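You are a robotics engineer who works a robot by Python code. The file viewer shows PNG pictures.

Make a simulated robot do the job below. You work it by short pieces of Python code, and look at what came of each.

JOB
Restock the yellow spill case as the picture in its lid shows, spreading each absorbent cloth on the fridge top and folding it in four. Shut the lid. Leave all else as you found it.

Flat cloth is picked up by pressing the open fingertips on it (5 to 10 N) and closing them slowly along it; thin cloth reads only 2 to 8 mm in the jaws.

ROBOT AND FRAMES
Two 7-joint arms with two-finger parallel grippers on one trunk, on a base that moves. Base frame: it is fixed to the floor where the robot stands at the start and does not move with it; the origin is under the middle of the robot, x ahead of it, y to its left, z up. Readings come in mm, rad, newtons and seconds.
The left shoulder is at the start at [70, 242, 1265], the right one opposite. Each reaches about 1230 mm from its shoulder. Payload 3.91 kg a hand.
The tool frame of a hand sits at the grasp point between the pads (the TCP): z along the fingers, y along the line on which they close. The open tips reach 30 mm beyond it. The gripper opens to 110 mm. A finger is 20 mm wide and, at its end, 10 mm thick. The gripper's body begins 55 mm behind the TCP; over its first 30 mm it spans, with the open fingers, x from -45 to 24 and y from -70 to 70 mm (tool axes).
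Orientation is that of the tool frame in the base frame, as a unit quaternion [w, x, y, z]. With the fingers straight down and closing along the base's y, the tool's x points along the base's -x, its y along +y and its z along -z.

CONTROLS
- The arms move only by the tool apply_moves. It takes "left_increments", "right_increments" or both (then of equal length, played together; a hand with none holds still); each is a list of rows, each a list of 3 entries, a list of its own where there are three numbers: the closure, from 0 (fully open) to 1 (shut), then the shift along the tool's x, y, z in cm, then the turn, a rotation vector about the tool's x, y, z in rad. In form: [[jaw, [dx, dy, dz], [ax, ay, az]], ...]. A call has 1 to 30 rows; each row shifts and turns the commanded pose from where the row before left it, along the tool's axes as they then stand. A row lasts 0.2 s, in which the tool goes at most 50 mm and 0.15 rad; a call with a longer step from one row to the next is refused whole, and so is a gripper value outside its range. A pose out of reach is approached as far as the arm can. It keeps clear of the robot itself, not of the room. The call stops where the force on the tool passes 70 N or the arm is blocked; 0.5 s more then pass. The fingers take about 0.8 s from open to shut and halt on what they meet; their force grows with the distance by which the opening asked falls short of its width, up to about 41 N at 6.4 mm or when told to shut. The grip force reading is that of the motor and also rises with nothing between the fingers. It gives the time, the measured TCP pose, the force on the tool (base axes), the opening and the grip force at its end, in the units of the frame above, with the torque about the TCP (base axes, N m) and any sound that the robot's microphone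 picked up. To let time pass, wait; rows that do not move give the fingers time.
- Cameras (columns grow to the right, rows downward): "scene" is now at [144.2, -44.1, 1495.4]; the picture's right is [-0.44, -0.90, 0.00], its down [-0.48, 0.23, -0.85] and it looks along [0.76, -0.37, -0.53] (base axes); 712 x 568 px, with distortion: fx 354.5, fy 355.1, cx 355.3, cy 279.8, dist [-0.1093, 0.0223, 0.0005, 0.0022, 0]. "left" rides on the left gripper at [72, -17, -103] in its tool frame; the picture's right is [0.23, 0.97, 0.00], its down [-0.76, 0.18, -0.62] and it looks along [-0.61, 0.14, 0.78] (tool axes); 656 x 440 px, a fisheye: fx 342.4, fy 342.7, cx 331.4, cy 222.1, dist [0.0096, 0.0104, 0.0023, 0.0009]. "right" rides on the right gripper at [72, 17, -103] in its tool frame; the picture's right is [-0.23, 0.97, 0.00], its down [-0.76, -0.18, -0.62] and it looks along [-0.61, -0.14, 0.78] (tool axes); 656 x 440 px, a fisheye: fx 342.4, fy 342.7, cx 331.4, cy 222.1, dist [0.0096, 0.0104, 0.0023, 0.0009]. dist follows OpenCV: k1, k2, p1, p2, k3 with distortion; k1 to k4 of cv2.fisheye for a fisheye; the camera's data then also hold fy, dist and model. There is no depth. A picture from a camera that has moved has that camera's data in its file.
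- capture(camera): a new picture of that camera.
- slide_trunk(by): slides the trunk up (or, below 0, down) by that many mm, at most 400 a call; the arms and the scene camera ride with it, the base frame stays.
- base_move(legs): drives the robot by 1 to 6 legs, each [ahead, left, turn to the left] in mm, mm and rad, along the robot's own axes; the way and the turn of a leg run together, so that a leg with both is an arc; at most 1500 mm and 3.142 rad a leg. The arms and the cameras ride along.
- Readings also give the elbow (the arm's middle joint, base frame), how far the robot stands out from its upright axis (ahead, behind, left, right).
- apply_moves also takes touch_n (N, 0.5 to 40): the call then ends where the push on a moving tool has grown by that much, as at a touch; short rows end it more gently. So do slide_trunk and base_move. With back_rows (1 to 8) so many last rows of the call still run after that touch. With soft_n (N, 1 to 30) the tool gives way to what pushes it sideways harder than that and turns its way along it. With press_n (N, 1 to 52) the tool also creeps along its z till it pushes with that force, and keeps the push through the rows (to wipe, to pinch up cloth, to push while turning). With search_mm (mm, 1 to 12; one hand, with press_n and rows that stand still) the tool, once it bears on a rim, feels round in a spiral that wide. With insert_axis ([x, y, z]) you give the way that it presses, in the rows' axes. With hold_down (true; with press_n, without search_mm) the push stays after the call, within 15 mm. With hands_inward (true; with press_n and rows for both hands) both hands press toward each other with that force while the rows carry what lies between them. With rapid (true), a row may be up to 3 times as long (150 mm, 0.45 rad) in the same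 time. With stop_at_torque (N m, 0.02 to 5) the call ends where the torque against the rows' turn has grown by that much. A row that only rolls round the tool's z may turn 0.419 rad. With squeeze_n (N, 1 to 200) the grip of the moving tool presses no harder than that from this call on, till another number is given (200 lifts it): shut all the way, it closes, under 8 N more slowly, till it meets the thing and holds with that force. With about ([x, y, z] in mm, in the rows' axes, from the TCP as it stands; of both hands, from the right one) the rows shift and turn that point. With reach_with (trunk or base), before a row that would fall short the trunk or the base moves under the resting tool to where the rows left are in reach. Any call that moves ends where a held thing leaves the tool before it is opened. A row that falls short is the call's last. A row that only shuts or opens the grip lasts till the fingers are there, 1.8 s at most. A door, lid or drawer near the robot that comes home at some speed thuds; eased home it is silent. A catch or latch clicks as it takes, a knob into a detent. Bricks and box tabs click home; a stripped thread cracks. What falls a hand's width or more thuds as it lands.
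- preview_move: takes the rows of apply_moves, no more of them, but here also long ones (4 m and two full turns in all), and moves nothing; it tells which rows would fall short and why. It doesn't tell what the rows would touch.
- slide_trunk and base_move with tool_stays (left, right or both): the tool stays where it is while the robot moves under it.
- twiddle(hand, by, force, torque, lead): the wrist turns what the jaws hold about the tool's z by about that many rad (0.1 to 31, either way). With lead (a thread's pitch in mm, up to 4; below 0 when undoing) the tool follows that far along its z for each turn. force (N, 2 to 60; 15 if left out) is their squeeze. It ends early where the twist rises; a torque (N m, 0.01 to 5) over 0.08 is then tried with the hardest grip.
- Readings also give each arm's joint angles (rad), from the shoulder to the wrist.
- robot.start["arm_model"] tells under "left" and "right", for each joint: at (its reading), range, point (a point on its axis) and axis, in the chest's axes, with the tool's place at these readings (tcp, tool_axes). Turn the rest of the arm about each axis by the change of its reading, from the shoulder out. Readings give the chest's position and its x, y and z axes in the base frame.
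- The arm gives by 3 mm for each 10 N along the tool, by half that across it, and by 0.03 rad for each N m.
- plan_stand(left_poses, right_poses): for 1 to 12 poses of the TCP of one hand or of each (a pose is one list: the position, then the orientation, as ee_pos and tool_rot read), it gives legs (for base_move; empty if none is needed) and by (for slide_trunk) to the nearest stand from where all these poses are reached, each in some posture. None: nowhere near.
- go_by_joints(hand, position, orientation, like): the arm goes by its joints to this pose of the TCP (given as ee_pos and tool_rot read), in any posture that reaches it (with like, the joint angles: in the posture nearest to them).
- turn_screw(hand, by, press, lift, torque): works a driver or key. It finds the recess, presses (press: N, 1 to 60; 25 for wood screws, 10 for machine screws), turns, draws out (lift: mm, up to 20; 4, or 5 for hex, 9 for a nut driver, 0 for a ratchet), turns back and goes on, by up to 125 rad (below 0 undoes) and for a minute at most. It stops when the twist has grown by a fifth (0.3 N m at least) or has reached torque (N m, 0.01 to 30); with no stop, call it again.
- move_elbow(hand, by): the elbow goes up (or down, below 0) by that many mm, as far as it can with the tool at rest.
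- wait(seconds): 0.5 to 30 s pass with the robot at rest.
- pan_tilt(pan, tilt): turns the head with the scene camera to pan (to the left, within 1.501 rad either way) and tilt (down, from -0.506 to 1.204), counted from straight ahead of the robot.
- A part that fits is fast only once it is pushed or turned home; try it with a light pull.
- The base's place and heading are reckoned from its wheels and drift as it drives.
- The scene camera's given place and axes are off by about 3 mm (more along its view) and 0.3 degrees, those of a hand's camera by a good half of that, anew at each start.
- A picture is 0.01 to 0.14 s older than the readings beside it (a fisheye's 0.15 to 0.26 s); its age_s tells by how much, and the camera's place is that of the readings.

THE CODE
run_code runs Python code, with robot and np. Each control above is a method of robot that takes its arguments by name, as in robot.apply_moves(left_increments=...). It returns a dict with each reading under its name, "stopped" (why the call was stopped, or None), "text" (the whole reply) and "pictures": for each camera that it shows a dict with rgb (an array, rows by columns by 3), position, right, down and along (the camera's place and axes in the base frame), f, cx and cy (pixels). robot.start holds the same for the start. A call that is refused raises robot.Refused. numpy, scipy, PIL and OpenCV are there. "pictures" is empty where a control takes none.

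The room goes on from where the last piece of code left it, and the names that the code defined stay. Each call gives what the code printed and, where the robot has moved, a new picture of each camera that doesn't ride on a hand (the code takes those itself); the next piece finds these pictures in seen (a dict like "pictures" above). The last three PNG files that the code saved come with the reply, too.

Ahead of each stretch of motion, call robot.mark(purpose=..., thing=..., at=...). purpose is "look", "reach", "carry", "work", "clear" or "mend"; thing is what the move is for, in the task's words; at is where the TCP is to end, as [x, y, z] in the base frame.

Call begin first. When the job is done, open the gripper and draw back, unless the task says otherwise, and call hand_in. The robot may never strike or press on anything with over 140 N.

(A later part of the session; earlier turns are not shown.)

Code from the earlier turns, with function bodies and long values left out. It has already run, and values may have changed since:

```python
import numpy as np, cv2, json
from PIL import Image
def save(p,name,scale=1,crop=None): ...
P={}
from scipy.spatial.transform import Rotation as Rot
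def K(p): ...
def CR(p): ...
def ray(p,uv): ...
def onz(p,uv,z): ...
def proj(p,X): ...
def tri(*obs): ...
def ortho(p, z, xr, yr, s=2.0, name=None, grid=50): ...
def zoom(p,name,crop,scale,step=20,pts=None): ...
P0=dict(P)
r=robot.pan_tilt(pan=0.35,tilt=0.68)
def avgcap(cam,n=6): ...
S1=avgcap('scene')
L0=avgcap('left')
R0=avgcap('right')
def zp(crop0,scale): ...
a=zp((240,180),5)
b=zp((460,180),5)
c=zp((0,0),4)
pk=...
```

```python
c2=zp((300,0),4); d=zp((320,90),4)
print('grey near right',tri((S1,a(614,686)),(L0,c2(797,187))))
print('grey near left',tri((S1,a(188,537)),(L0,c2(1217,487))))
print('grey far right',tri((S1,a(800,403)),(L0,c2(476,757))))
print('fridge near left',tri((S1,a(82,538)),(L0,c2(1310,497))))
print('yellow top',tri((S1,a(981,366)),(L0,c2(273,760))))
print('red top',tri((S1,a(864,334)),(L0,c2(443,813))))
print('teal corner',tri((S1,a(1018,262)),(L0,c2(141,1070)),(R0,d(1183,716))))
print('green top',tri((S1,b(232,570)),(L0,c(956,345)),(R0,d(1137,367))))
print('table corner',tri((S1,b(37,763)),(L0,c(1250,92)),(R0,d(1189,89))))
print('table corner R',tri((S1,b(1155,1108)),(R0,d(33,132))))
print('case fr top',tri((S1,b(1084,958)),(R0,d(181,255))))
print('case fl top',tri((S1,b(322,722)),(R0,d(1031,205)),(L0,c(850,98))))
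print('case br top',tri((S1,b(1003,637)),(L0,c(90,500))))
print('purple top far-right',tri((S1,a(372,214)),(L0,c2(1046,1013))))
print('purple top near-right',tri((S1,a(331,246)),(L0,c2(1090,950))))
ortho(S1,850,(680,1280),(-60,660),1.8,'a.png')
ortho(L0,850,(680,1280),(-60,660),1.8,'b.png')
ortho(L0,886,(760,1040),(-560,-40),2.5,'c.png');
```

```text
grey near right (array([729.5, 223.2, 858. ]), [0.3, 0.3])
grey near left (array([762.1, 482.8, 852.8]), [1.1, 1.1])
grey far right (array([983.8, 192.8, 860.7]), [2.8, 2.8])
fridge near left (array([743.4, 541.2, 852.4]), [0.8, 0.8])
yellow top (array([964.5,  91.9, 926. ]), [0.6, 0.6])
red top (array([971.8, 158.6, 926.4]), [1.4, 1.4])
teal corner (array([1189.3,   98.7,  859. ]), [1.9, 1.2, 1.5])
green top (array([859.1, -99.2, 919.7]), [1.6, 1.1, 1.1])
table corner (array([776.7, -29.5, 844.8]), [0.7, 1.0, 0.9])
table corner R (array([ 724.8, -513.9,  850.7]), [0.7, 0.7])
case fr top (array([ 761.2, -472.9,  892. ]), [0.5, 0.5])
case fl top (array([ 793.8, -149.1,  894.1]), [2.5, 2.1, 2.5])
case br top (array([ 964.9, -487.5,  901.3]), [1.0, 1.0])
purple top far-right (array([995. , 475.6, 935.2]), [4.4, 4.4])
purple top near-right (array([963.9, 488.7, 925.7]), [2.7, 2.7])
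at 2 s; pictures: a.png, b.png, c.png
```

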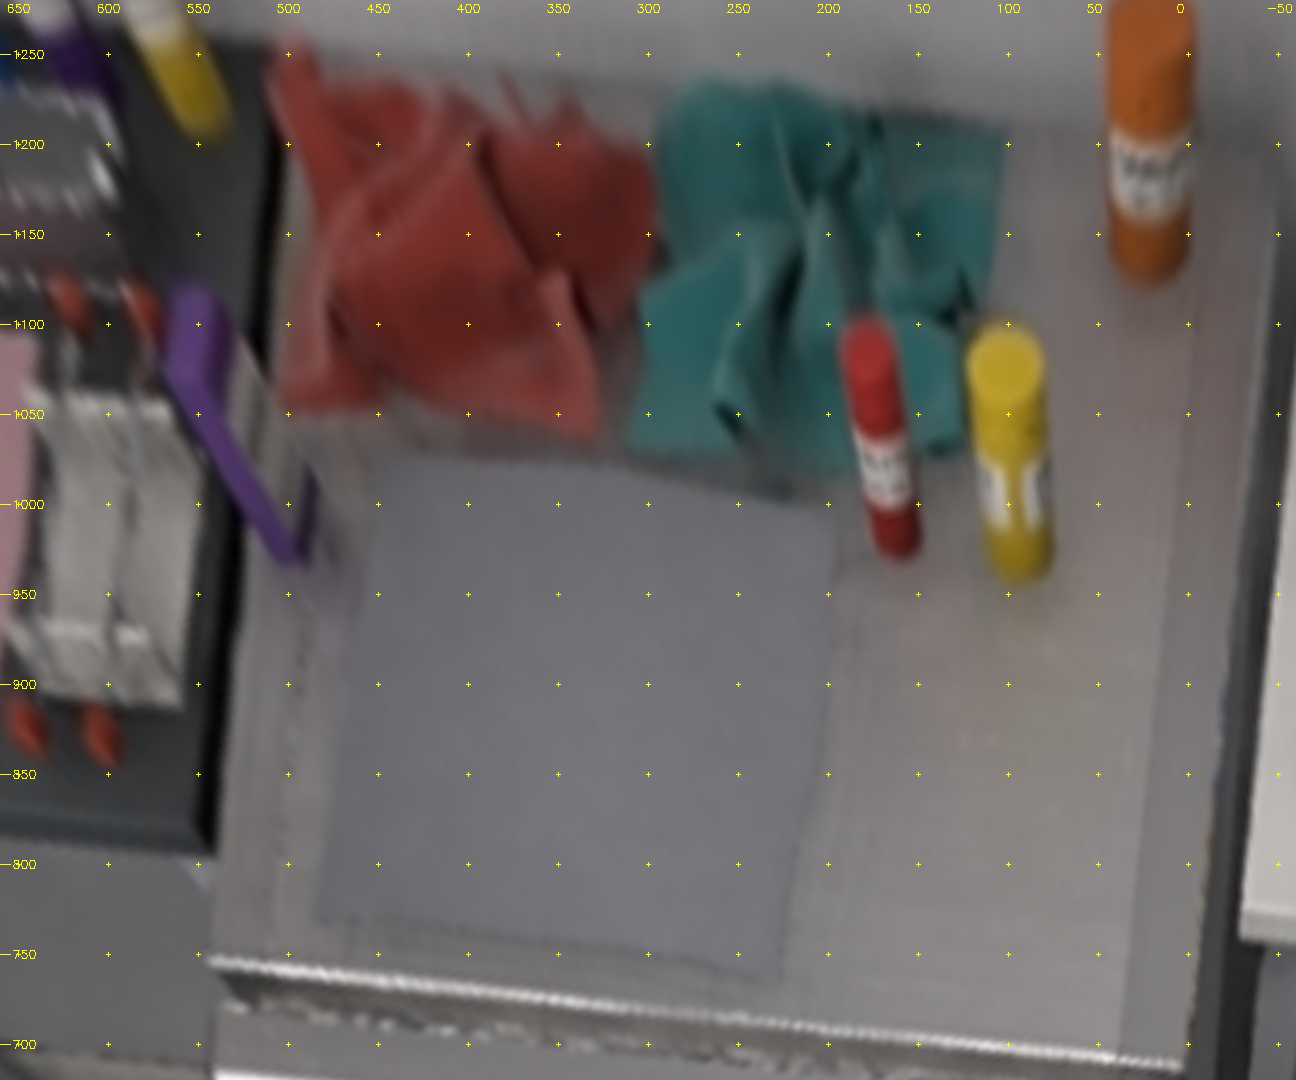

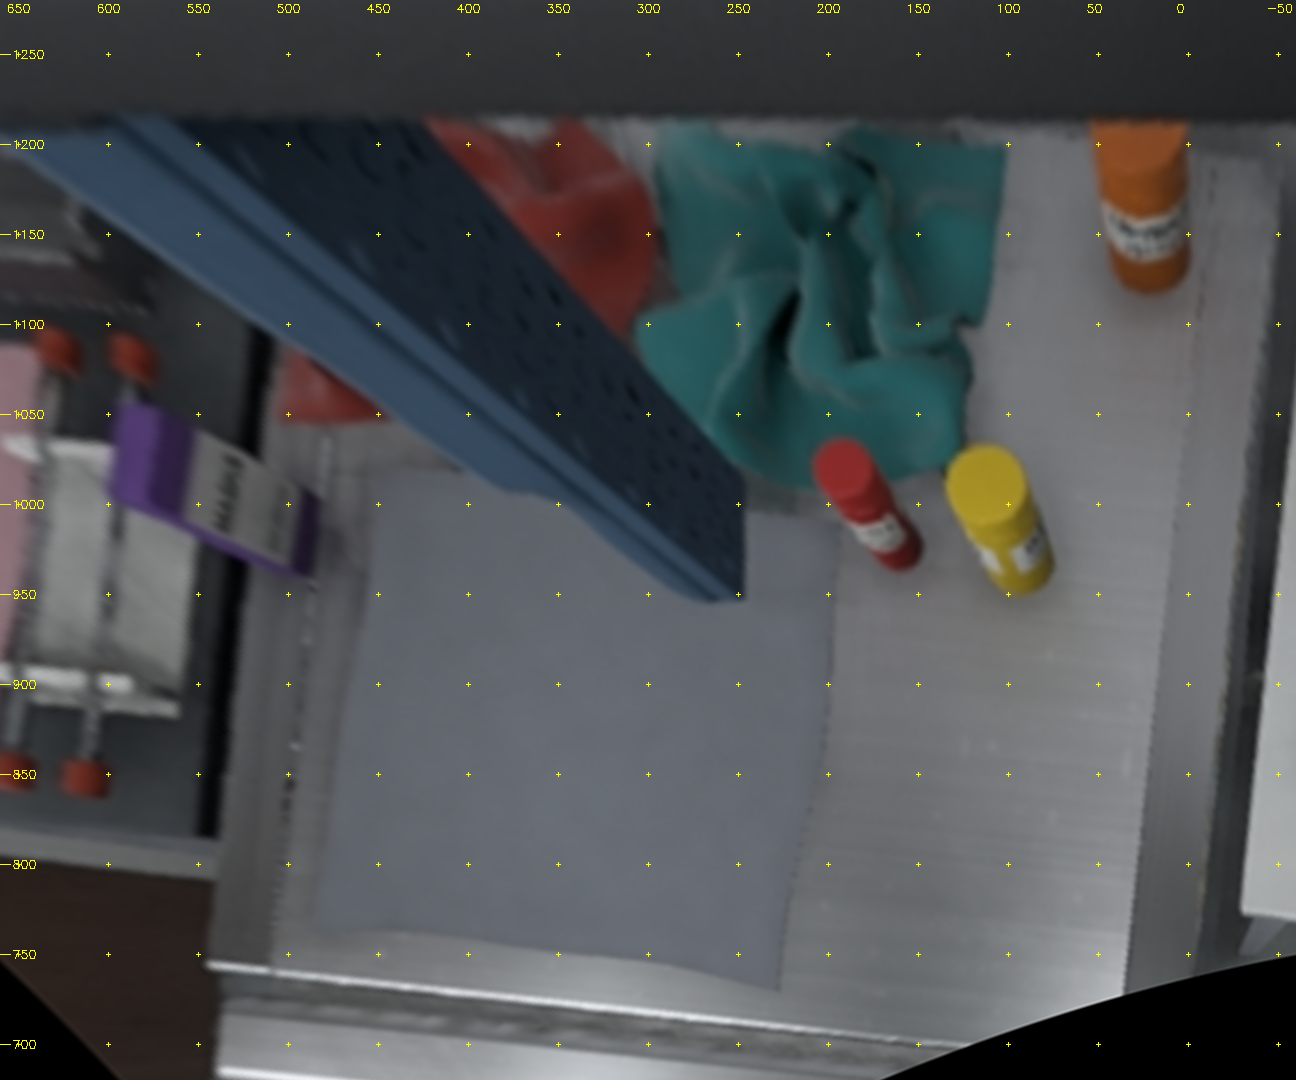

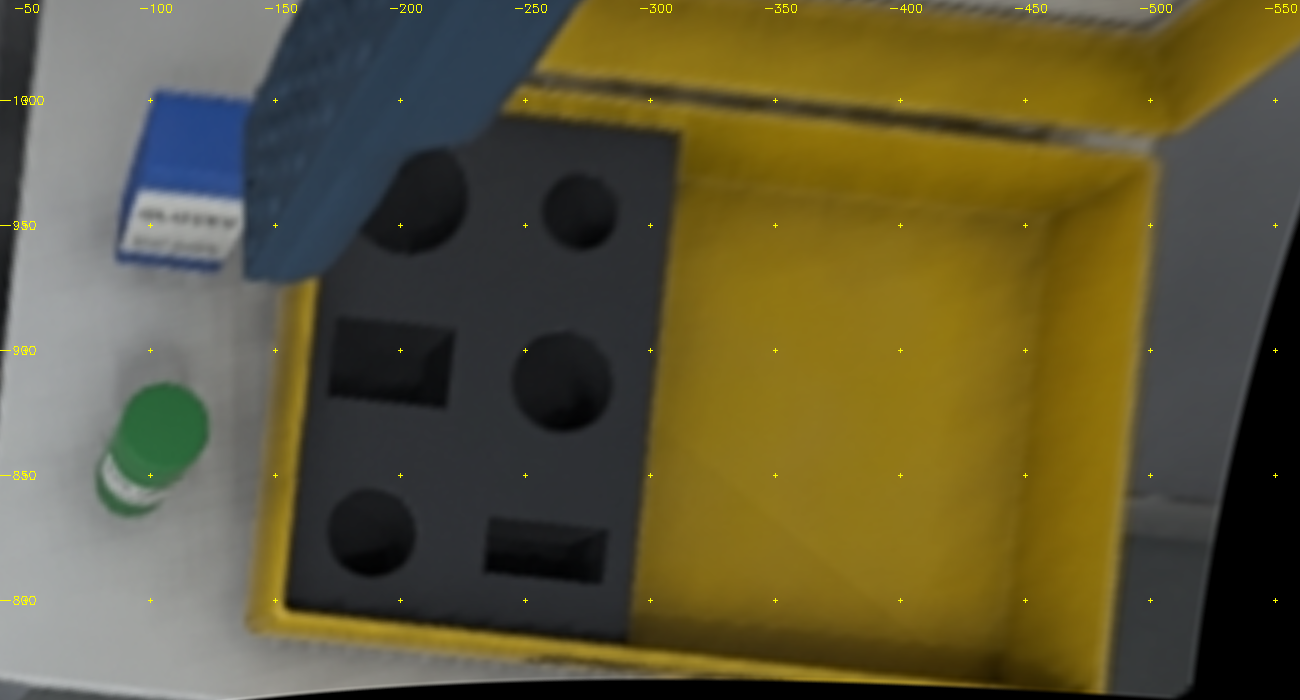

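```python
YAW=-0.101
def qd(yaw):
    R=Rot.from_euler('z',yaw)*Rot.from_quat([0,1,0,0]); x,y,z,w=R.as_quat(); return [w,x,y,z]
print(robot.plan_stand(left_poses=[[985,490,930]+qd(YAW),[820,-259,930]+qd(YAW-1.57),[1050,490,890]+qd(YAW)],right_poses=[[1140,20,930]+qd(YAW),[1040,330,890]+qd(YAW),[860,-390,900]+qd(YAW)])['text'])
print('door front', onz(S1,a(990,978),835), onz(S1,a(22,615),835), 'door bottom',onz(S1,(406,500),20))
print('counter corner',onz(P0['scene'],(475,432),900),onz(P0['scene'],(475,432),750))
robot.mark(purpose='reach',thing='spill case supplies and cloths on the fridge top',at=[1012,97,1214])
r=robot.base_move(legs=[[208,188,-0.101]])
print(r['text'])
r=robot.pan_tilt(pan=0.0,tilt=0.82)
S2=avgcap('scene'); L2=avgcap('left'); R2=avgcap('right')
save(S2,'a.png',2); save(L2,'b.png',2); save(R2,'c.png',2)
```

```text
legs: [[300.0, 150.0, 0.0]]
by: 0.0
door front [636.74310969  16.65873012 835.        ] [692.32443883 550.73648412 835.        ] door bottom [644.00856601  12.58165978  20.        ]
counter corner [ 405.20673923 -424.96213216  900.        ] [ 470.96255194 -520.91329075  750.        ]
time_s: 4.8
left_ee_pos: [1013.6, 100.1, 1213.3]
left_tool_rot: [-0.001, 0.048, 0.999, 0.001]
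left_ft_force: [-0.1, 0.0, 0.1]
left_wrist_torque: [-0.01, -0.01, 0.0]
left_finger_gap: 110.0
left_finger_force: 0.0
left_joint angles: [1.876, 0.452, -1.712, 1.623, -1.304, 1.548, -1.991]
left_elbow: [808.0, 567.0, 1411.0]
right_ee_pos: [793.0, -368.7, 1185.8]
right_tool_rot: [-0.001, 0.048, 0.999, 0.0]
right_ft_force: [-0.1, -0.2, 0.2]
right_wrist_torque: [0.03, -0.03, 0.01]
right_finger_gap: 110.0
right_finger_force: 0.1
right_joint angles: [1.854, 1.37, -1.644, 2.046, -1.435, 1.721, -2.461]
right_elbow: [350.0, -605.0, 1302.0]
trunk travel left (down, up): [-710.0, 230.0]
robot x, y, heading: [219.3, 176.0, -0.101]
stands out: [860.0, 270.0, 530.0, 850.0]
chest position: [228.1, 171.8, 1263.8]
chest axes: [[0.9952, -0.0972, -0.0096], [0.0972, 0.9953, 0.003], [0.0092, -0.0039, 0.9999]]
head pan, tilt: [0.349, 0.681]
at 6 s; pictures: scene, a.png, b.png, c.png
```

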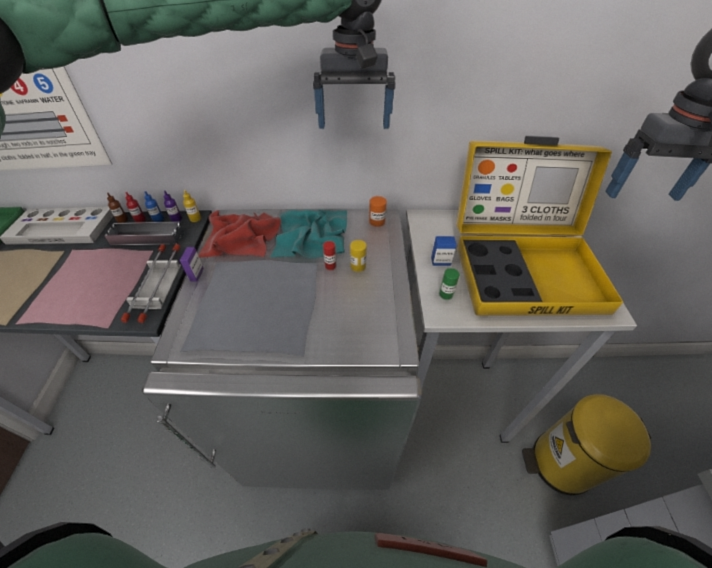

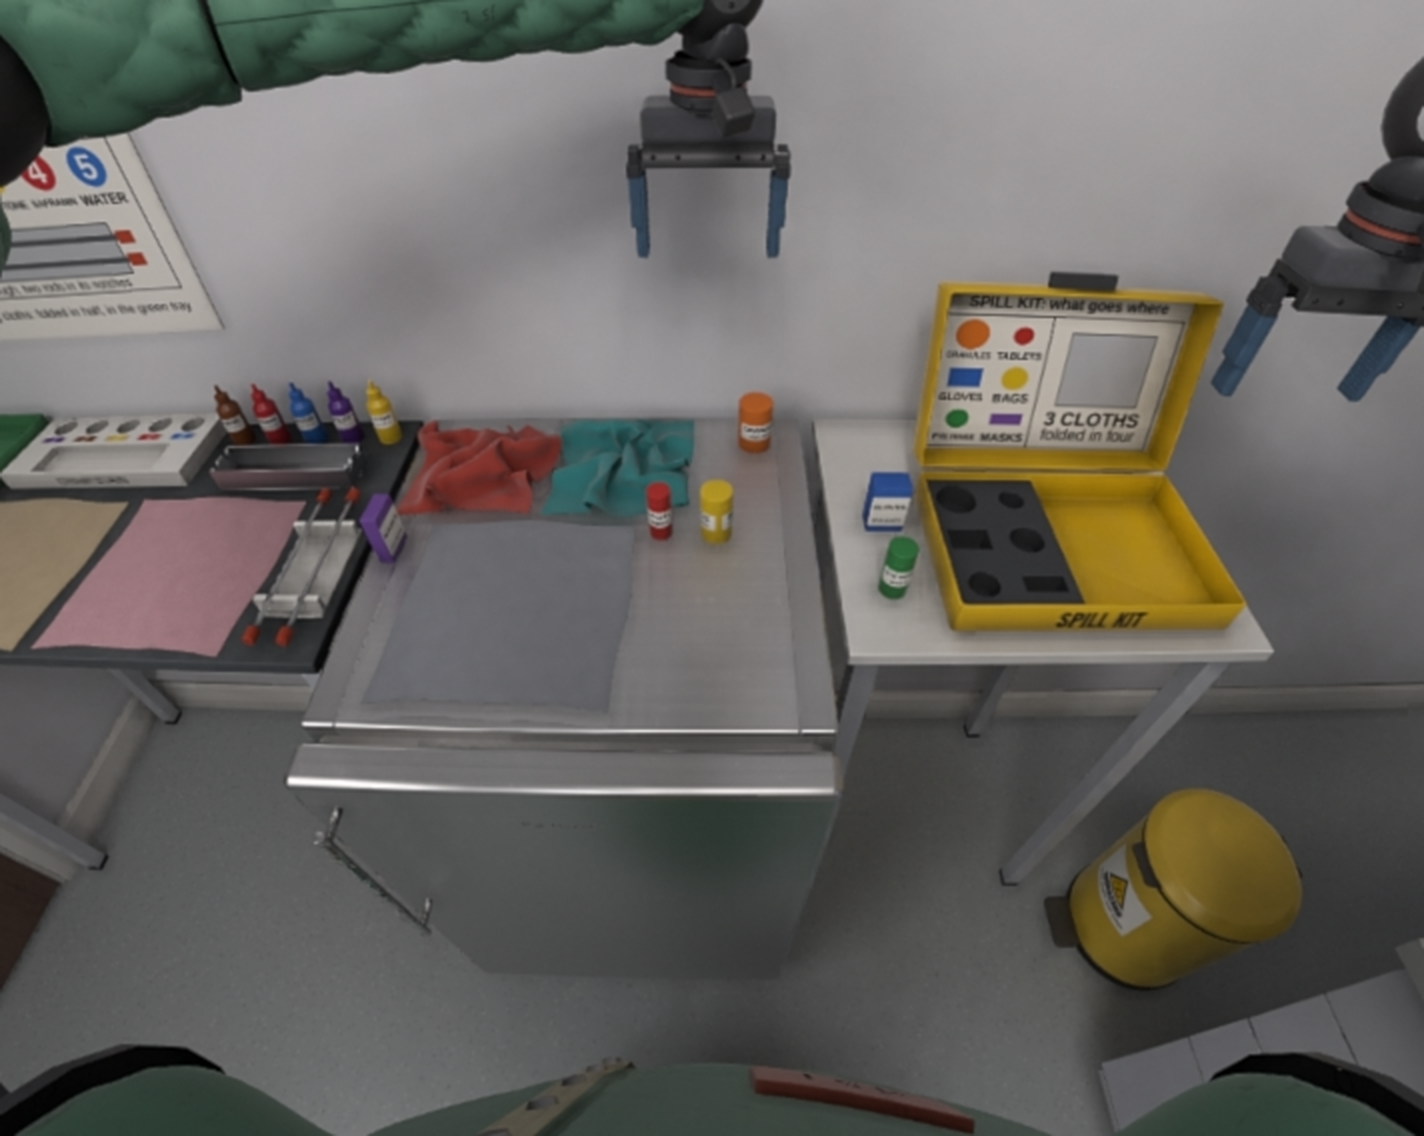

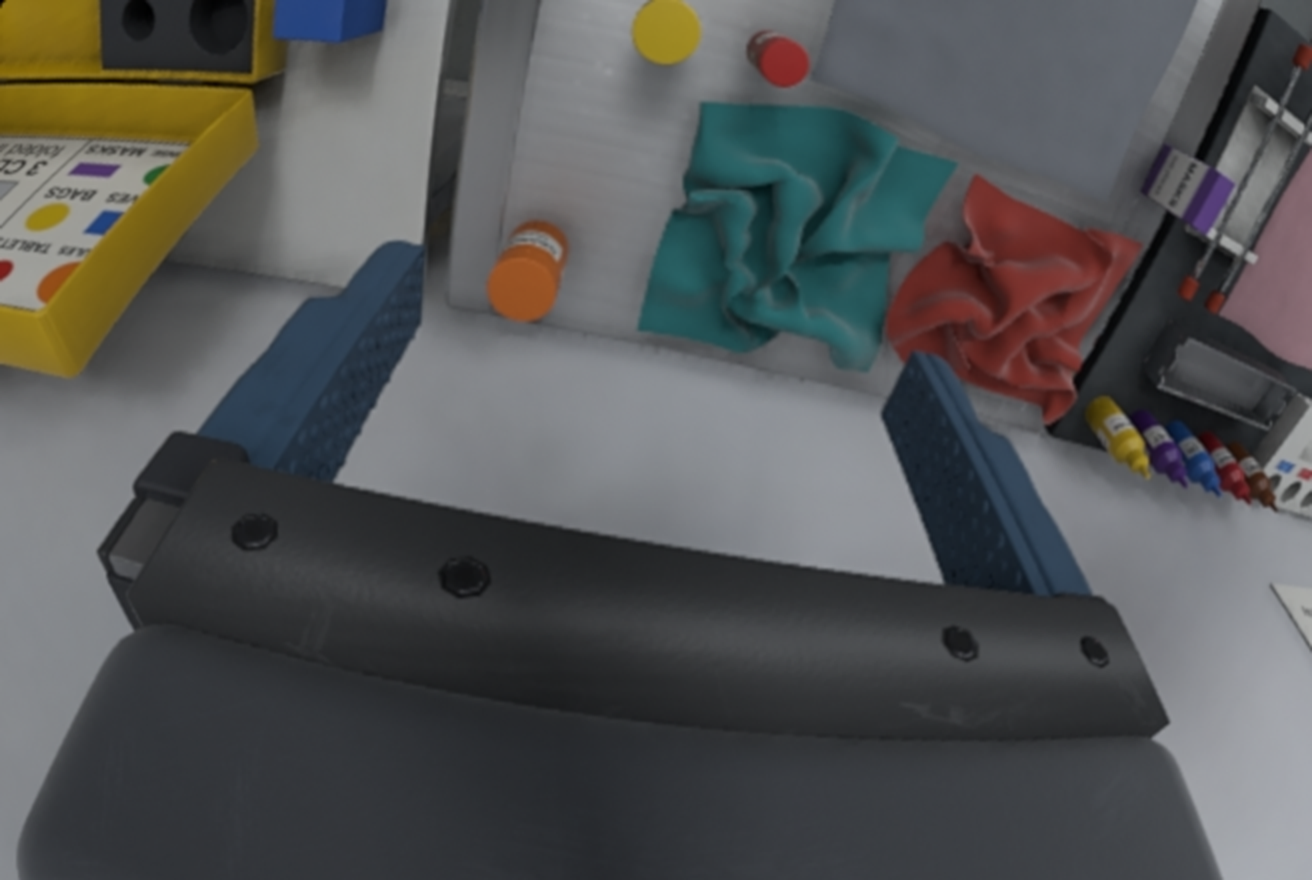

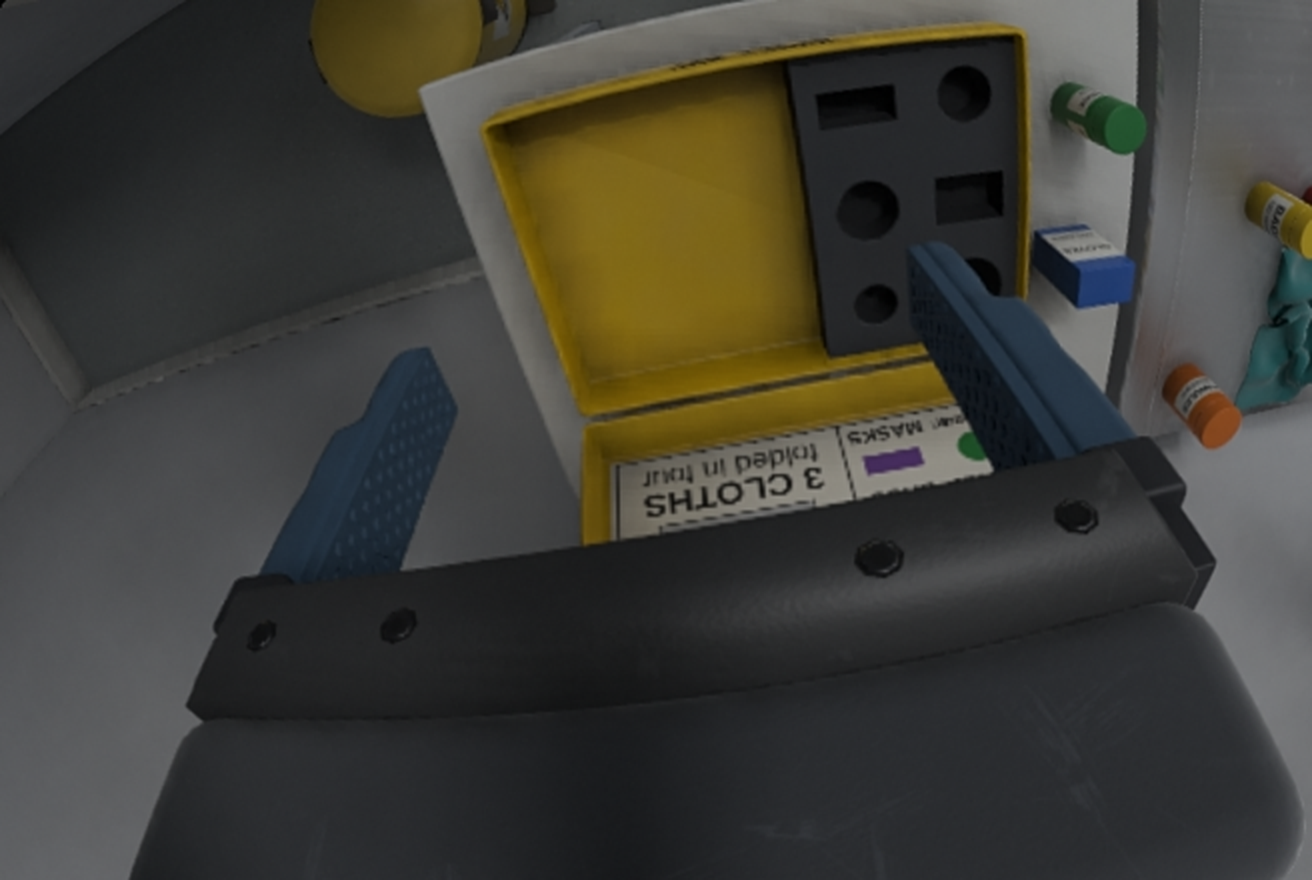

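```python
RW=Rot.from_euler('z',YAW)   # W -> base
def toW(x): return RW.inv().apply(np.array(x,float))
def toB(x): return RW.apply(np.array(x,float))
def pw(p):
    q=dict(p)
    for k in ('position','right','down','along'): q[k]=toW(p[k])
    return q
def cap(cam,n=5): return pw(avgcap(cam,n))
S2w,L2w,R2w,S1w,L0w,R0w=[pw(p) for p in (S2,L2,R2,S1,L0,R0)]
def bright(p,g=0.6):
    q=dict(p); q['rgb']=(255*(p['rgb']/255.)**g).astype(np.uint8); return q
ortho(bright(R2w),886,(770,1060),(-420,40),3,'a.png')
ortho(bright(S2w),886,(770,1060),(-420,40),3,'b.png')
ortho(L2w,858,(900,1230),(50,650),2.4,'c.png');
```

```text
at 6 s; pictures: a.png, b.png, c.png
```

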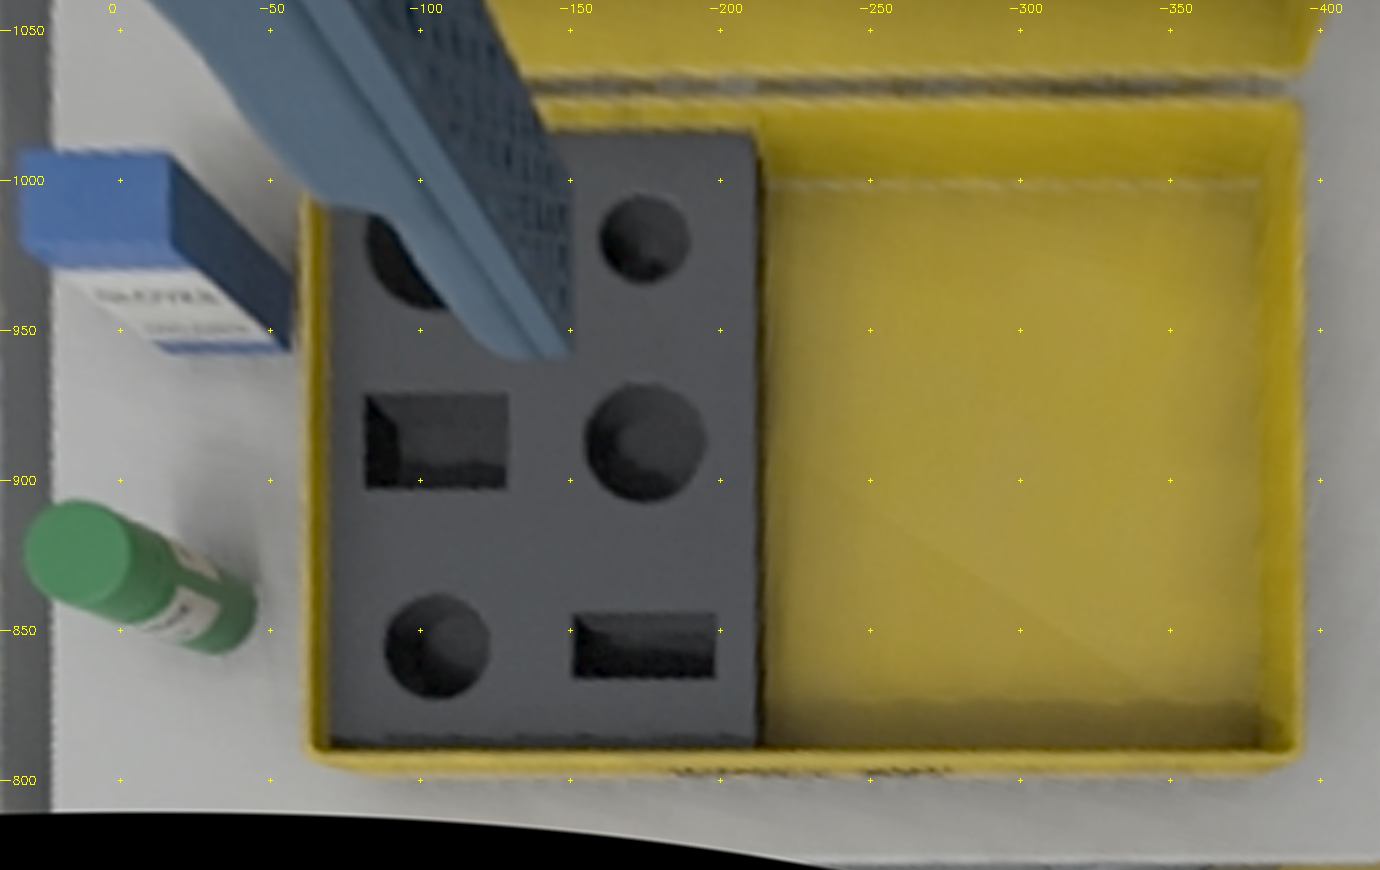

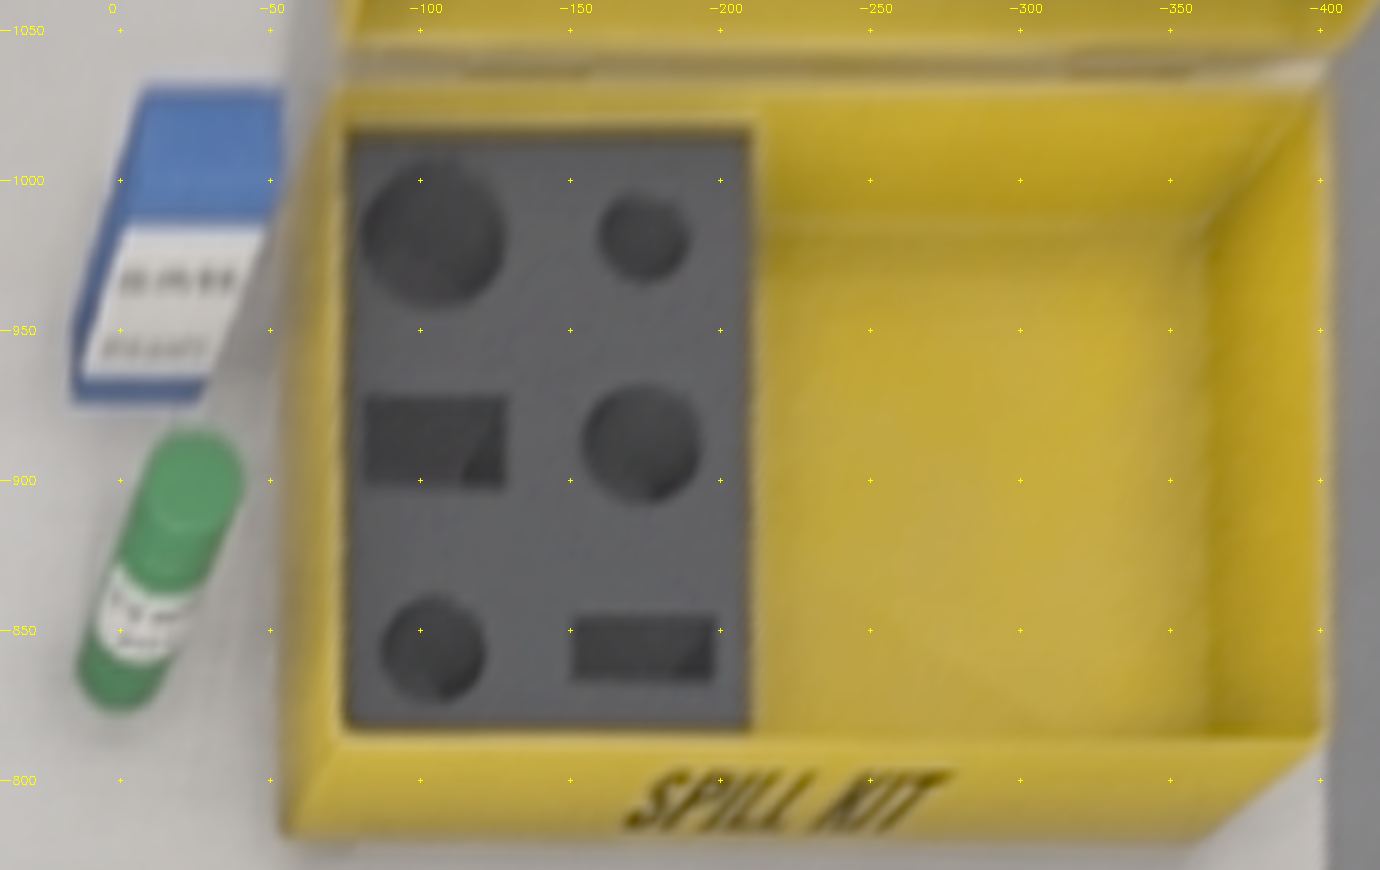

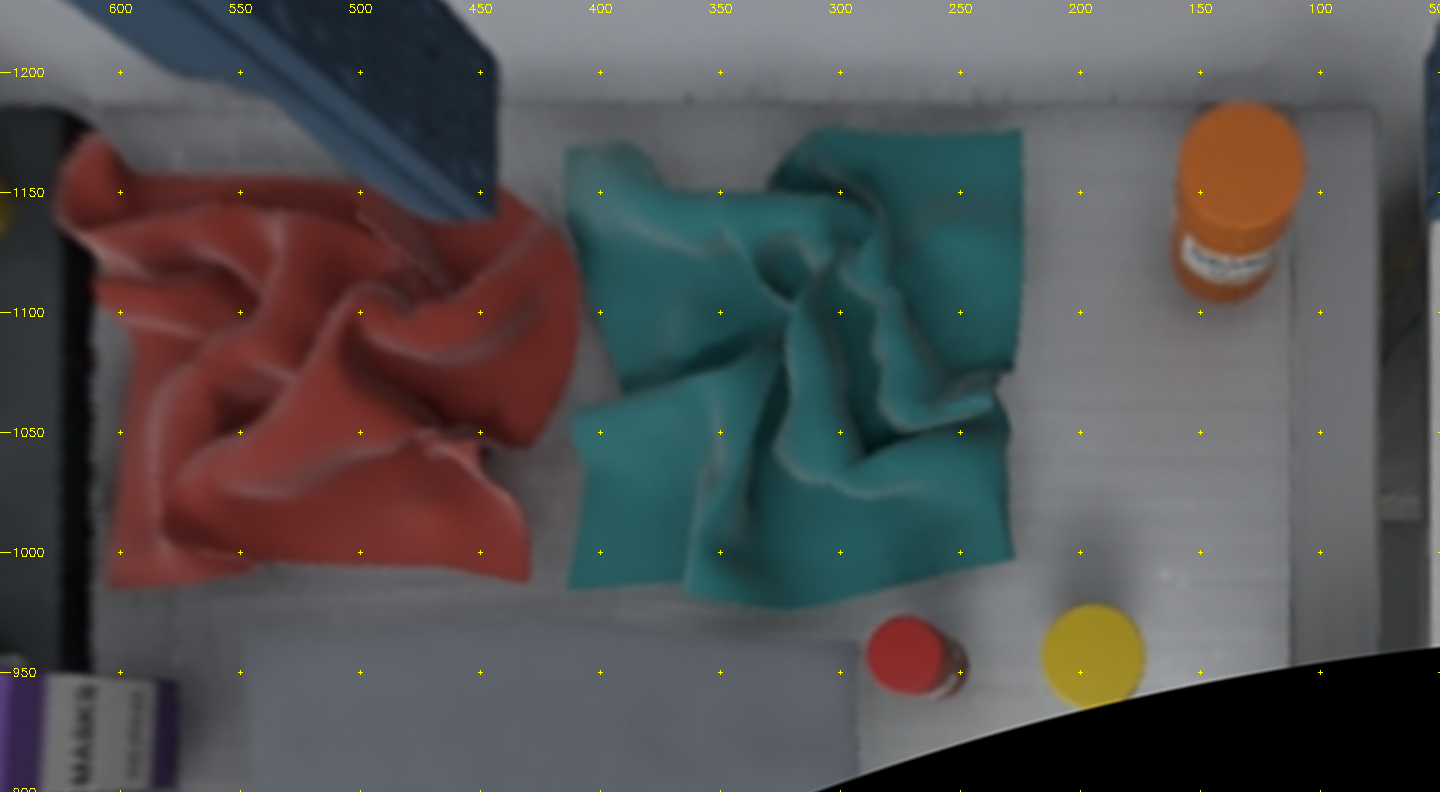

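```python
POCK={'green':(844.7,-105.5),'purple':(844.6,-174.7),'blue':(913,-105.5),'yellow':(912.7,-175),'orange':(981,-105.5),'red':(980.5,-174.8)}
s2=lambda x,y:(x/2-.5,y/2-.5)
print('green',tri((S2w,s2(902,547)),(R2w,s2(1127,131))))
print('orange',tri((S2w,s2(756,402)),(L2w,s2(522,288)),(R2w,s2(1220,427))))
print('yellow',tri((S2w,s2(717,490)),(L2w,s2(667,31))))
print('red',tri((S2w,s2(658,490)),(L2w,s2(785,63))))
print('blue',tri((S2w,s2(871,473)),(R2w,s2(1131,301))),tri((S2w,s2(910,473)),(R2w,s2(1081,306)),(L2w,s2(275,38))))
print('lid top left',tri((S2w,s2(941,283)),(L2w,s2(43,313))))
print('lid hinge left',tri((S2w,s2(918,465)),(L2w,s2(250,88))))
print('lid hinge right',tri((S2w,s2(1166,470)),(R2w,s2(585,426))))
print('case back right',tri((S2w,s2(1166,476)),(R2w,s2(584,414))))
print('case front right',tri((S2w,s2(1243,603)),(R2w,s2(481,129))))
print('teal',tri((S2w,s2(694,421)),(L2w,s2(639,329))),tri((S2w,s2(540,514)),(L2w,s2(958,162))),tri((S2w,s2(688,506)),(L2w,s2(701,102))))
print('red cloth',tri((S2w,s2(400,513)),(L2w,s2(1141,242))),tri((S2w,s2(532,514)),(L2w,s2(975,176))))
zoom(S2w,'a.png',(420,120,630,330),6)
zoom(S2w,'b.png',(160,180,400,300),6)
zoom(L2w,'c.png',(540,40,656,160),8)
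```

```text
green (array([866.3,  -9.3, 921.2]), [0.3, 0.3])
orange (array([1129.1,  138.4,  920.9]), [3.2, 2.2, 2.1])
yellow (array([951.4, 191.8, 927.1]), [1.3, 1.3])
red (array([952.1, 259.1, 926.7]), [0.5, 0.5])
blue (array([986.9,   6.5, 922.6]), [0.3, 0.3]) (array([985. , -37.1, 923.5]), [3.0, 1.0, 2.6])
lid top left (array([1068.7,  -50.6, 1121.8]), [2.5, 2.5])
lid hinge left (array([1021.3,  -60.5,  907.3]), [0.1, 0.1])
lid hinge right (array([1021.7, -388.8,  904.6]), [0.6, 0.6])
case back right (array([1014.6, -387.7,  900.3]), [0.5, 0.5])
case front right (array([ 808.2, -391. ,  894. ]), [0.4, 0.4])
teal (array([1172. ,  224. ,  862.6]), [1.0, 1.0]) (array([983.7, 413.6, 858.5]), [0.5, 0.5]) (array([996.8, 227.1, 859.6]), [0.1, 0.1])
red cloth (array([983. , 596.5, 863. ]), [0.4, 0.4]) (array([988.5, 428.2, 856. ]), [2.8, 2.8])
at 6 s; pictures: a.png, b.png, c.png
```

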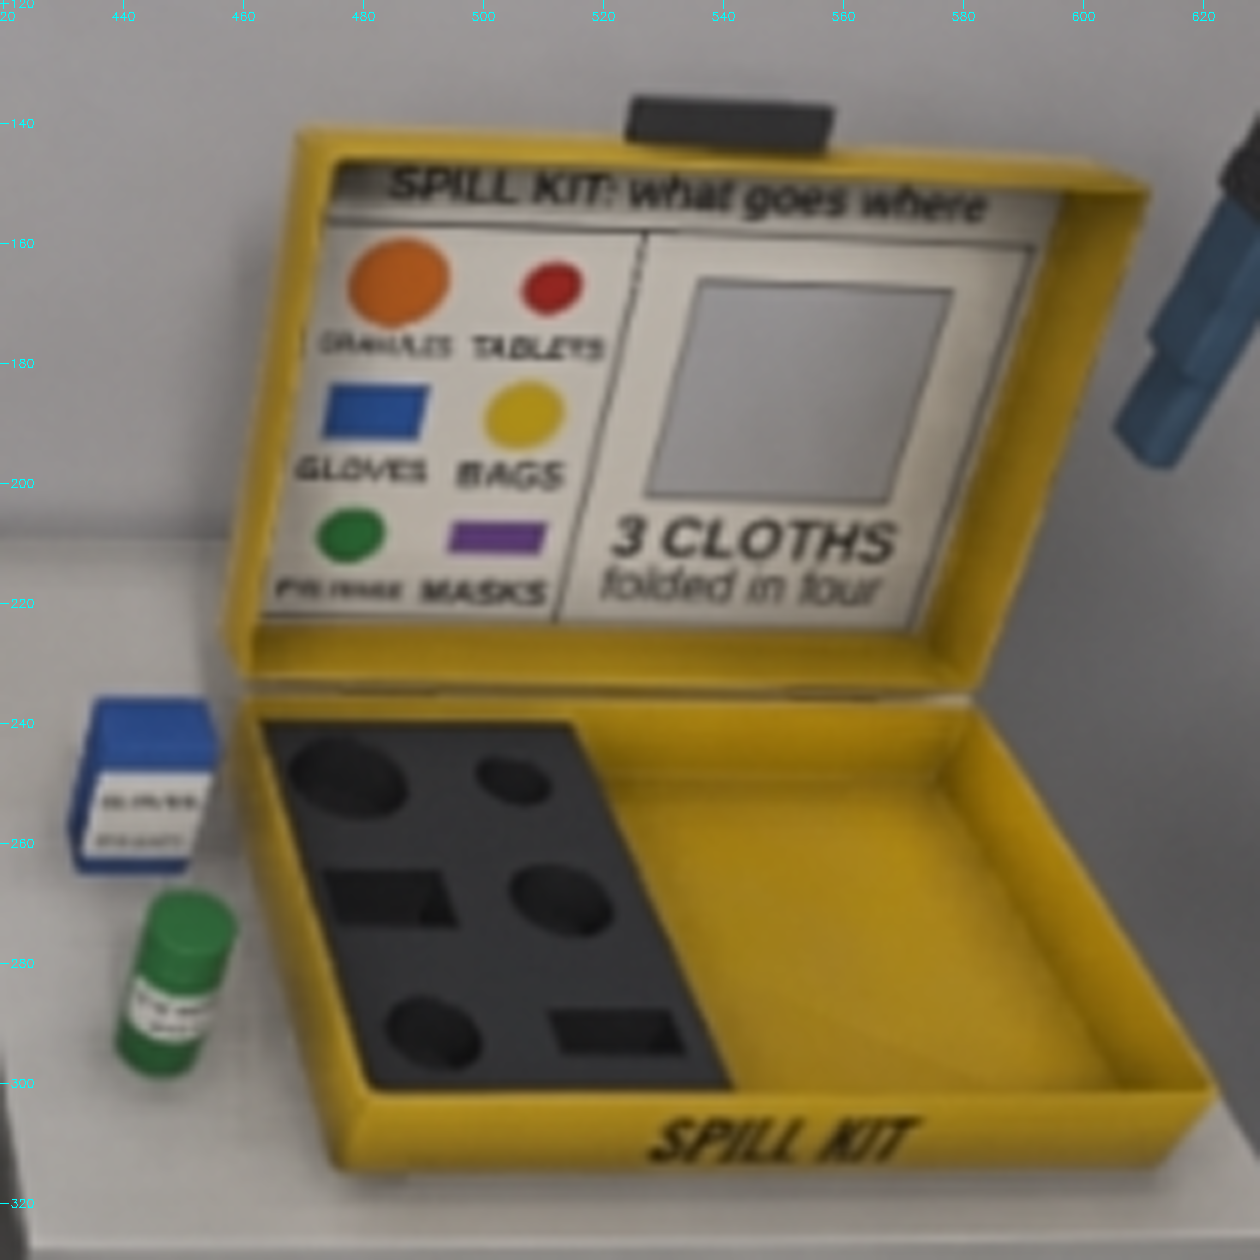

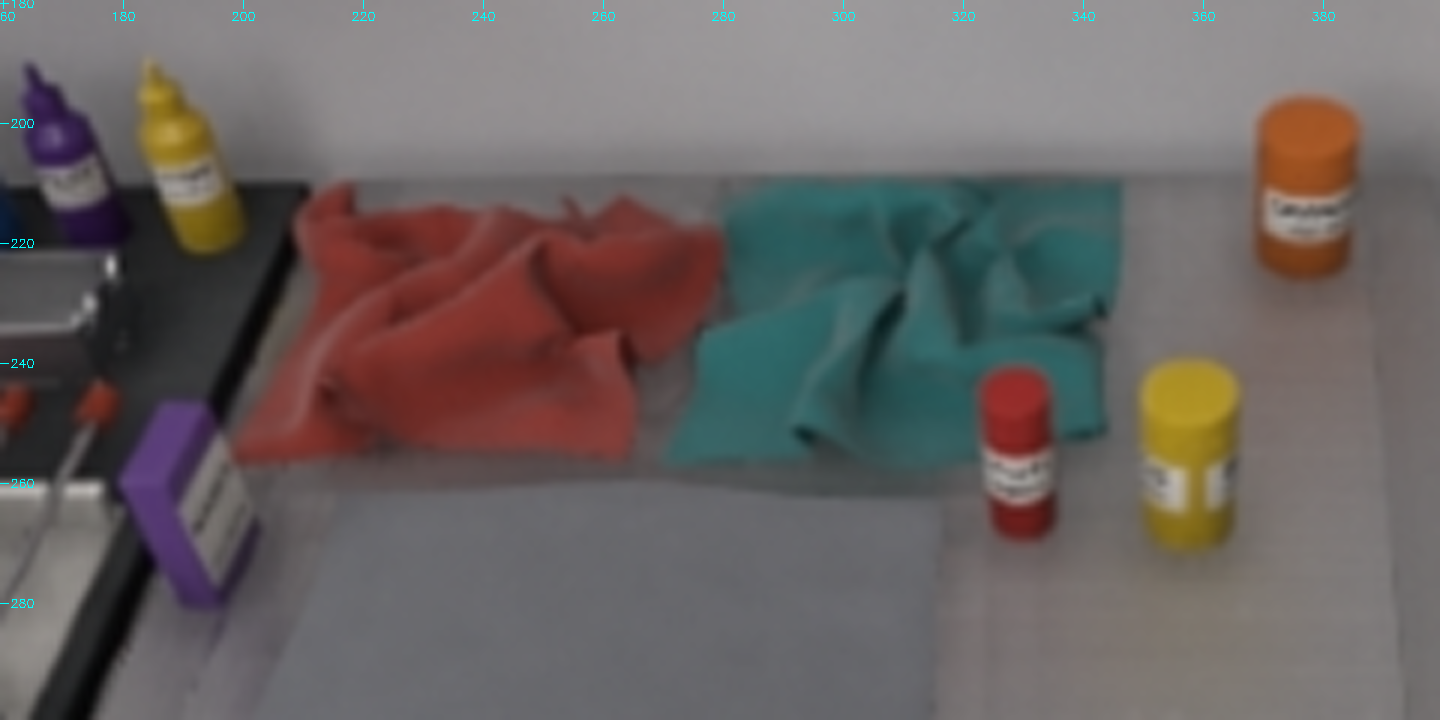

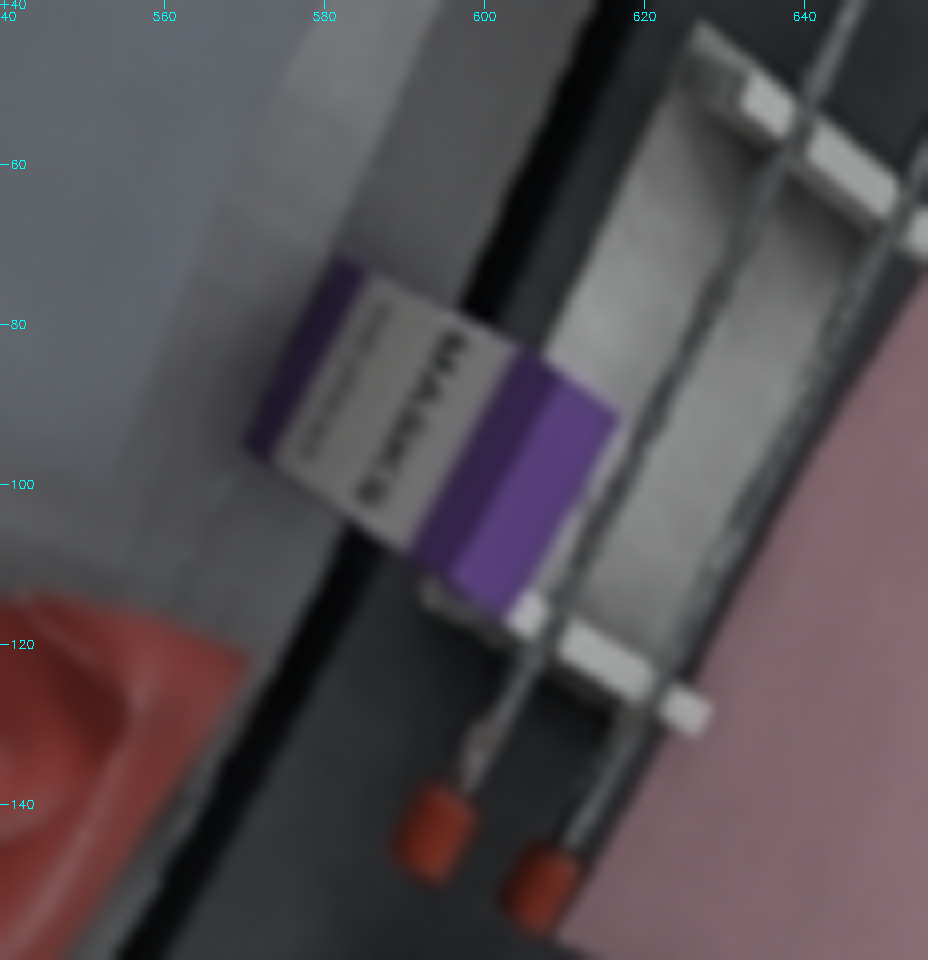

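```python
bz=zp((160,180),6); cz=zp((540,40),8)
print('purple', tri((S2w,bz(122,484)),(L2w,cz(620,417))),tri((S2w,bz(160,484)),(L2w,cz(565,372))),tri((S2w,bz(172,402)),(L2w,cz(497,622))),tri((S2w,bz(213,402)),(L2w,cz(443,583))))
print('purple bottom',tri((S2w,bz(222,606)),(L2w,cz(337,254))),tri((S2w,bz(261,529)),(L2w,cz(241,443))))
ST={'r':r}; JAW={'left':0.,'right':0.}
def D(yaw=0,pitch=0,roll=0):
    # pitch>0: fingertips lean towards +u(forward) ; roll>0: fingertips lean towards +v(left)
    return Rot.from_euler('y',-pitch)*Rot.from_euler('x',roll)*Rot.from_euler('z',yaw)*Rot.from_quat([0,1,0,0])
def pose(h):
    r=ST['r']; w,x,y,z=r[h+'_tool_rot']
    return toW(r[h+'_ee_pos']), RW.inv()*Rot.from_quat([x,y,z,w])
def g2c(g): return float(np.clip(1-g/110.,0,1))
def dense(h,wps,blend=35,start=None):
    p0,R0=start if start else pose(h)
    Ps=[np.array(p0,float)];Rs=[R0];Js=[JAW[h]]
    for w in wps:
        Ps.append(np.array(w[0],float)); Rs.append(w[1] if len(w)>1 and w[1] is not None else Rs[-1]); Js.append(g2c(w[2]) if len(w)>2 and w[2] is not None else Js[-1])
    n=len(Ps)-1
    def at(s):
        i=min(int(s),n-1); f=s-i
        return Ps[i]*(1-f)+Ps[i+1]*f, Rs[i]*Rot.from_rotvec((Rs[i].inv()*Rs[i+1]).as_rotvec()*f), Js[i]*(1-f)+Js[i+1]*f
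    Ls=[max(np.linalg.norm(Ps[i+1]-Ps[i]),1e-6) for i in range(n)]
    out=[]
    for s in np.linspace(0,n,n*60+1):
        p,R,j=at(s); k=int(round(s))
        if 0<k<n and blend>0:
            b=min(blend,Ls[k-1]*.5,Ls[k]*.5); fa=b/Ls[k-1]; fb=b/Ls[k]
            if k-fa<s<k+fb:
                t=.5*(s-(k-fa))/fa if s<k else .5+.5*(s-k)/fb
                p=(1-t)**2*at(k-fa)[0]+2*t*(1-t)*Ps[k]+t*t*at(k+fb)[0]
        out.append((p,R,j))
    return out
def effort(dn,v,w):
    return np.r_[0,np.cumsum([max(np.linalg.norm(dn[i+1][0]-dn[i][0])/v,(dn[i][1].inv()*dn[i+1][1]).magnitude()/w,abs(dn[i+1][2]-dn[i][2])/0.25,1e-6) for i in range(len(dn)-1)])]
def prof(N,ease):
    vv=np.array([min(1,(i+1)/(ease+1),(N-i)/(ease+1)) for i in range(N)],float); return np.r_[0,np.cumsum(vv)]/vv.sum(), vv.sum()/vv.max()
def sample(dn,E,fr):
    out=[]
    for f in fr:
        x=np.interp(f*E[-1],E,np.arange(len(dn))); i=min(int(x),len(dn)-2); t=x-i
        out.append((dn[i][0]*(1-t)+dn[i+1][0]*t, dn[i][1]*Rot.from_rotvec((dn[i][1].inv()*dn[i+1][1]).as_rotvec()*t), dn[i][2]*(1-t)+dn[i+1][2]*t))
    return out
def torows(sm):
    return [[float(np.clip(sm[i+1][2],0,1)),(sm[i][1].inv().apply(sm[i+1][0]-sm[i][0])/10).tolist(),(sm[i][1].inv()*sm[i+1][1]).as_rotvec().tolist()] for i in range(len(sm)-1)]
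def plan(left=None,right=None,v=45,w=0.14,blend=35,ease=1,sync=False,start={}):
    dn={h:dense(h,x,blend,start.get(h)) for h,x in (('left',left),('right',right)) if x}
    E={h:effort(d_,v,w) for h,d_ in dn.items()}
    if sync and len(dn)==2:
        e=np.r_[0,np.cumsum(np.maximum(np.diff(E['left']),np.diff(E['right'])))]; E={h:e for h in dn}
    m=max(e[-1] for e in E.values()); N=1
    while prof(N,ease)[1]<m: N+=1
    fr=prof(N,ease)[0]
    return {h:torows(sample(dn[h],E[h],fr)) for h in dn}
def show(r):
    print('t',r['time_s'],'stopped:',r['stopped'])
    for h in ('left','right'):
        p,R=pose(h); print(' ',h,p.round(1),'rot',(R*D().inv()).as_rotvec().round(3),'F',toW(r[h+'_ft_force']).round(1),'gap',r[h+'_finger_gap'],'grip',r[h+'_finger_force'],'q',np.round(r[h+'_joint angles'],2),'elb',toW(r[h+'_elbow']).round())
    known=('time_s','left_','right_','trunk travel','robot x','stands out','chest ','head pan')
    for l in r['text'].split('\n'):
        if not l.startswith(known): print('  >',l)
def run(rows,quiet=False,**kw):
    n=len(next(iter(rows.values())))
    for i in range(0,n,30):
        r=robot.apply_moves(**{h+'_increments':x[i:i+30] for h,x in rows.items()},**kw); ST['r']=r
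        for h,x in rows.items(): JAW[h]=x[i:i+30][-1][0]
        if r['stopped']: break
    if not quiet or r['stopped']: show(r)
    return r
def prev(rows):
    print(len(next(iter(rows.values()))),'rows:',robot.preview_move(**{h+'_increments':x[:30] for h,x in rows.items()})['text'])
def mv(left=None,right=None,v=45,w=0.14,blend=35,ease=1,sync=False,quiet=False,**kw):
    return run(plan(left,right,v,w,blend,ease,sync),quiet,**kw)
def hold(n=1,quiet=False,left=None,right=None,**kw):
    return run({h:[[g2c(g),[0,0,0],[0,0,0]]]*n for h,g in (('left',left),('right',right)) if g is not None},quiet,**kw)
def mark(purpose,thing,at): robot.mark(purpose=purpose,thing=thing,at=[float(round(x)) for x in toB(at)])
show(r)
rows=plan(left=[((925,585,1060),D(0),50),((925,585,1000),)],right=[((866,-40,1060),D(0),55),((866,-9,990),)])
prev(rows)
prev(plan(left=[((925,585,930),D(0)),((925,585,1030),),((845,-175,1030),D(-np.pi/2)),((845,-175,930),)],v=300,w=1))
prev(plan(left=[((925,585,930),D(np.pi/2)),((925,585,1030),),((845,-175,1030),D(0)),((845,-175,930),)],v=300,w=1))
```

```text
purple (array([903.2, 597.9, 926.2]), [0.4, 0.4]) (array([902. , 581.2, 926.3]), [0.7, 0.7]) (array([948.5, 592.8, 926.9]), [0.3, 0.3]) (array([947.2, 574.8, 927.7]), [0.1, 0.1])
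purple bottom (array([902.1, 579.5, 857.4]), [1.1, 1.1]) (array([945.8, 576.8, 857.6]), [0.5, 0.5])
t 6.0 stopped: None
  left [ 997.4  201.6 1213.4] rot [0.002 0.002 0.005] F [0. 0. 0.] gap 110.0 grip 0.1 q [ 1.88  0.45 -1.71  1.62 -1.3   1.55 -1.99] elb [ 747.  646. 1411.]
  right [ 825.  -287.8 1186.3] rot [0.002 0.002 0.005] F [-0.1 -0.2 -0.1] gap 110.0 grip 0.1 q [ 1.85  1.37 -1.64  2.05 -1.44  1.72 -2.46] elb [ 408. -567. 1302.]
12 rows: every row is in reach
6 rows: left hand would fall short: row 5, 6 (row 5: joint 7 at its end (1 is at the shoulder); short by 15.0 mm and 0.035 rad; another posture of the arm reaches the last pose; with reach_with the robot looks for a place from which the rows are in reach)
6 rows: every row is in reach
at 6 s; pictures: scene
```

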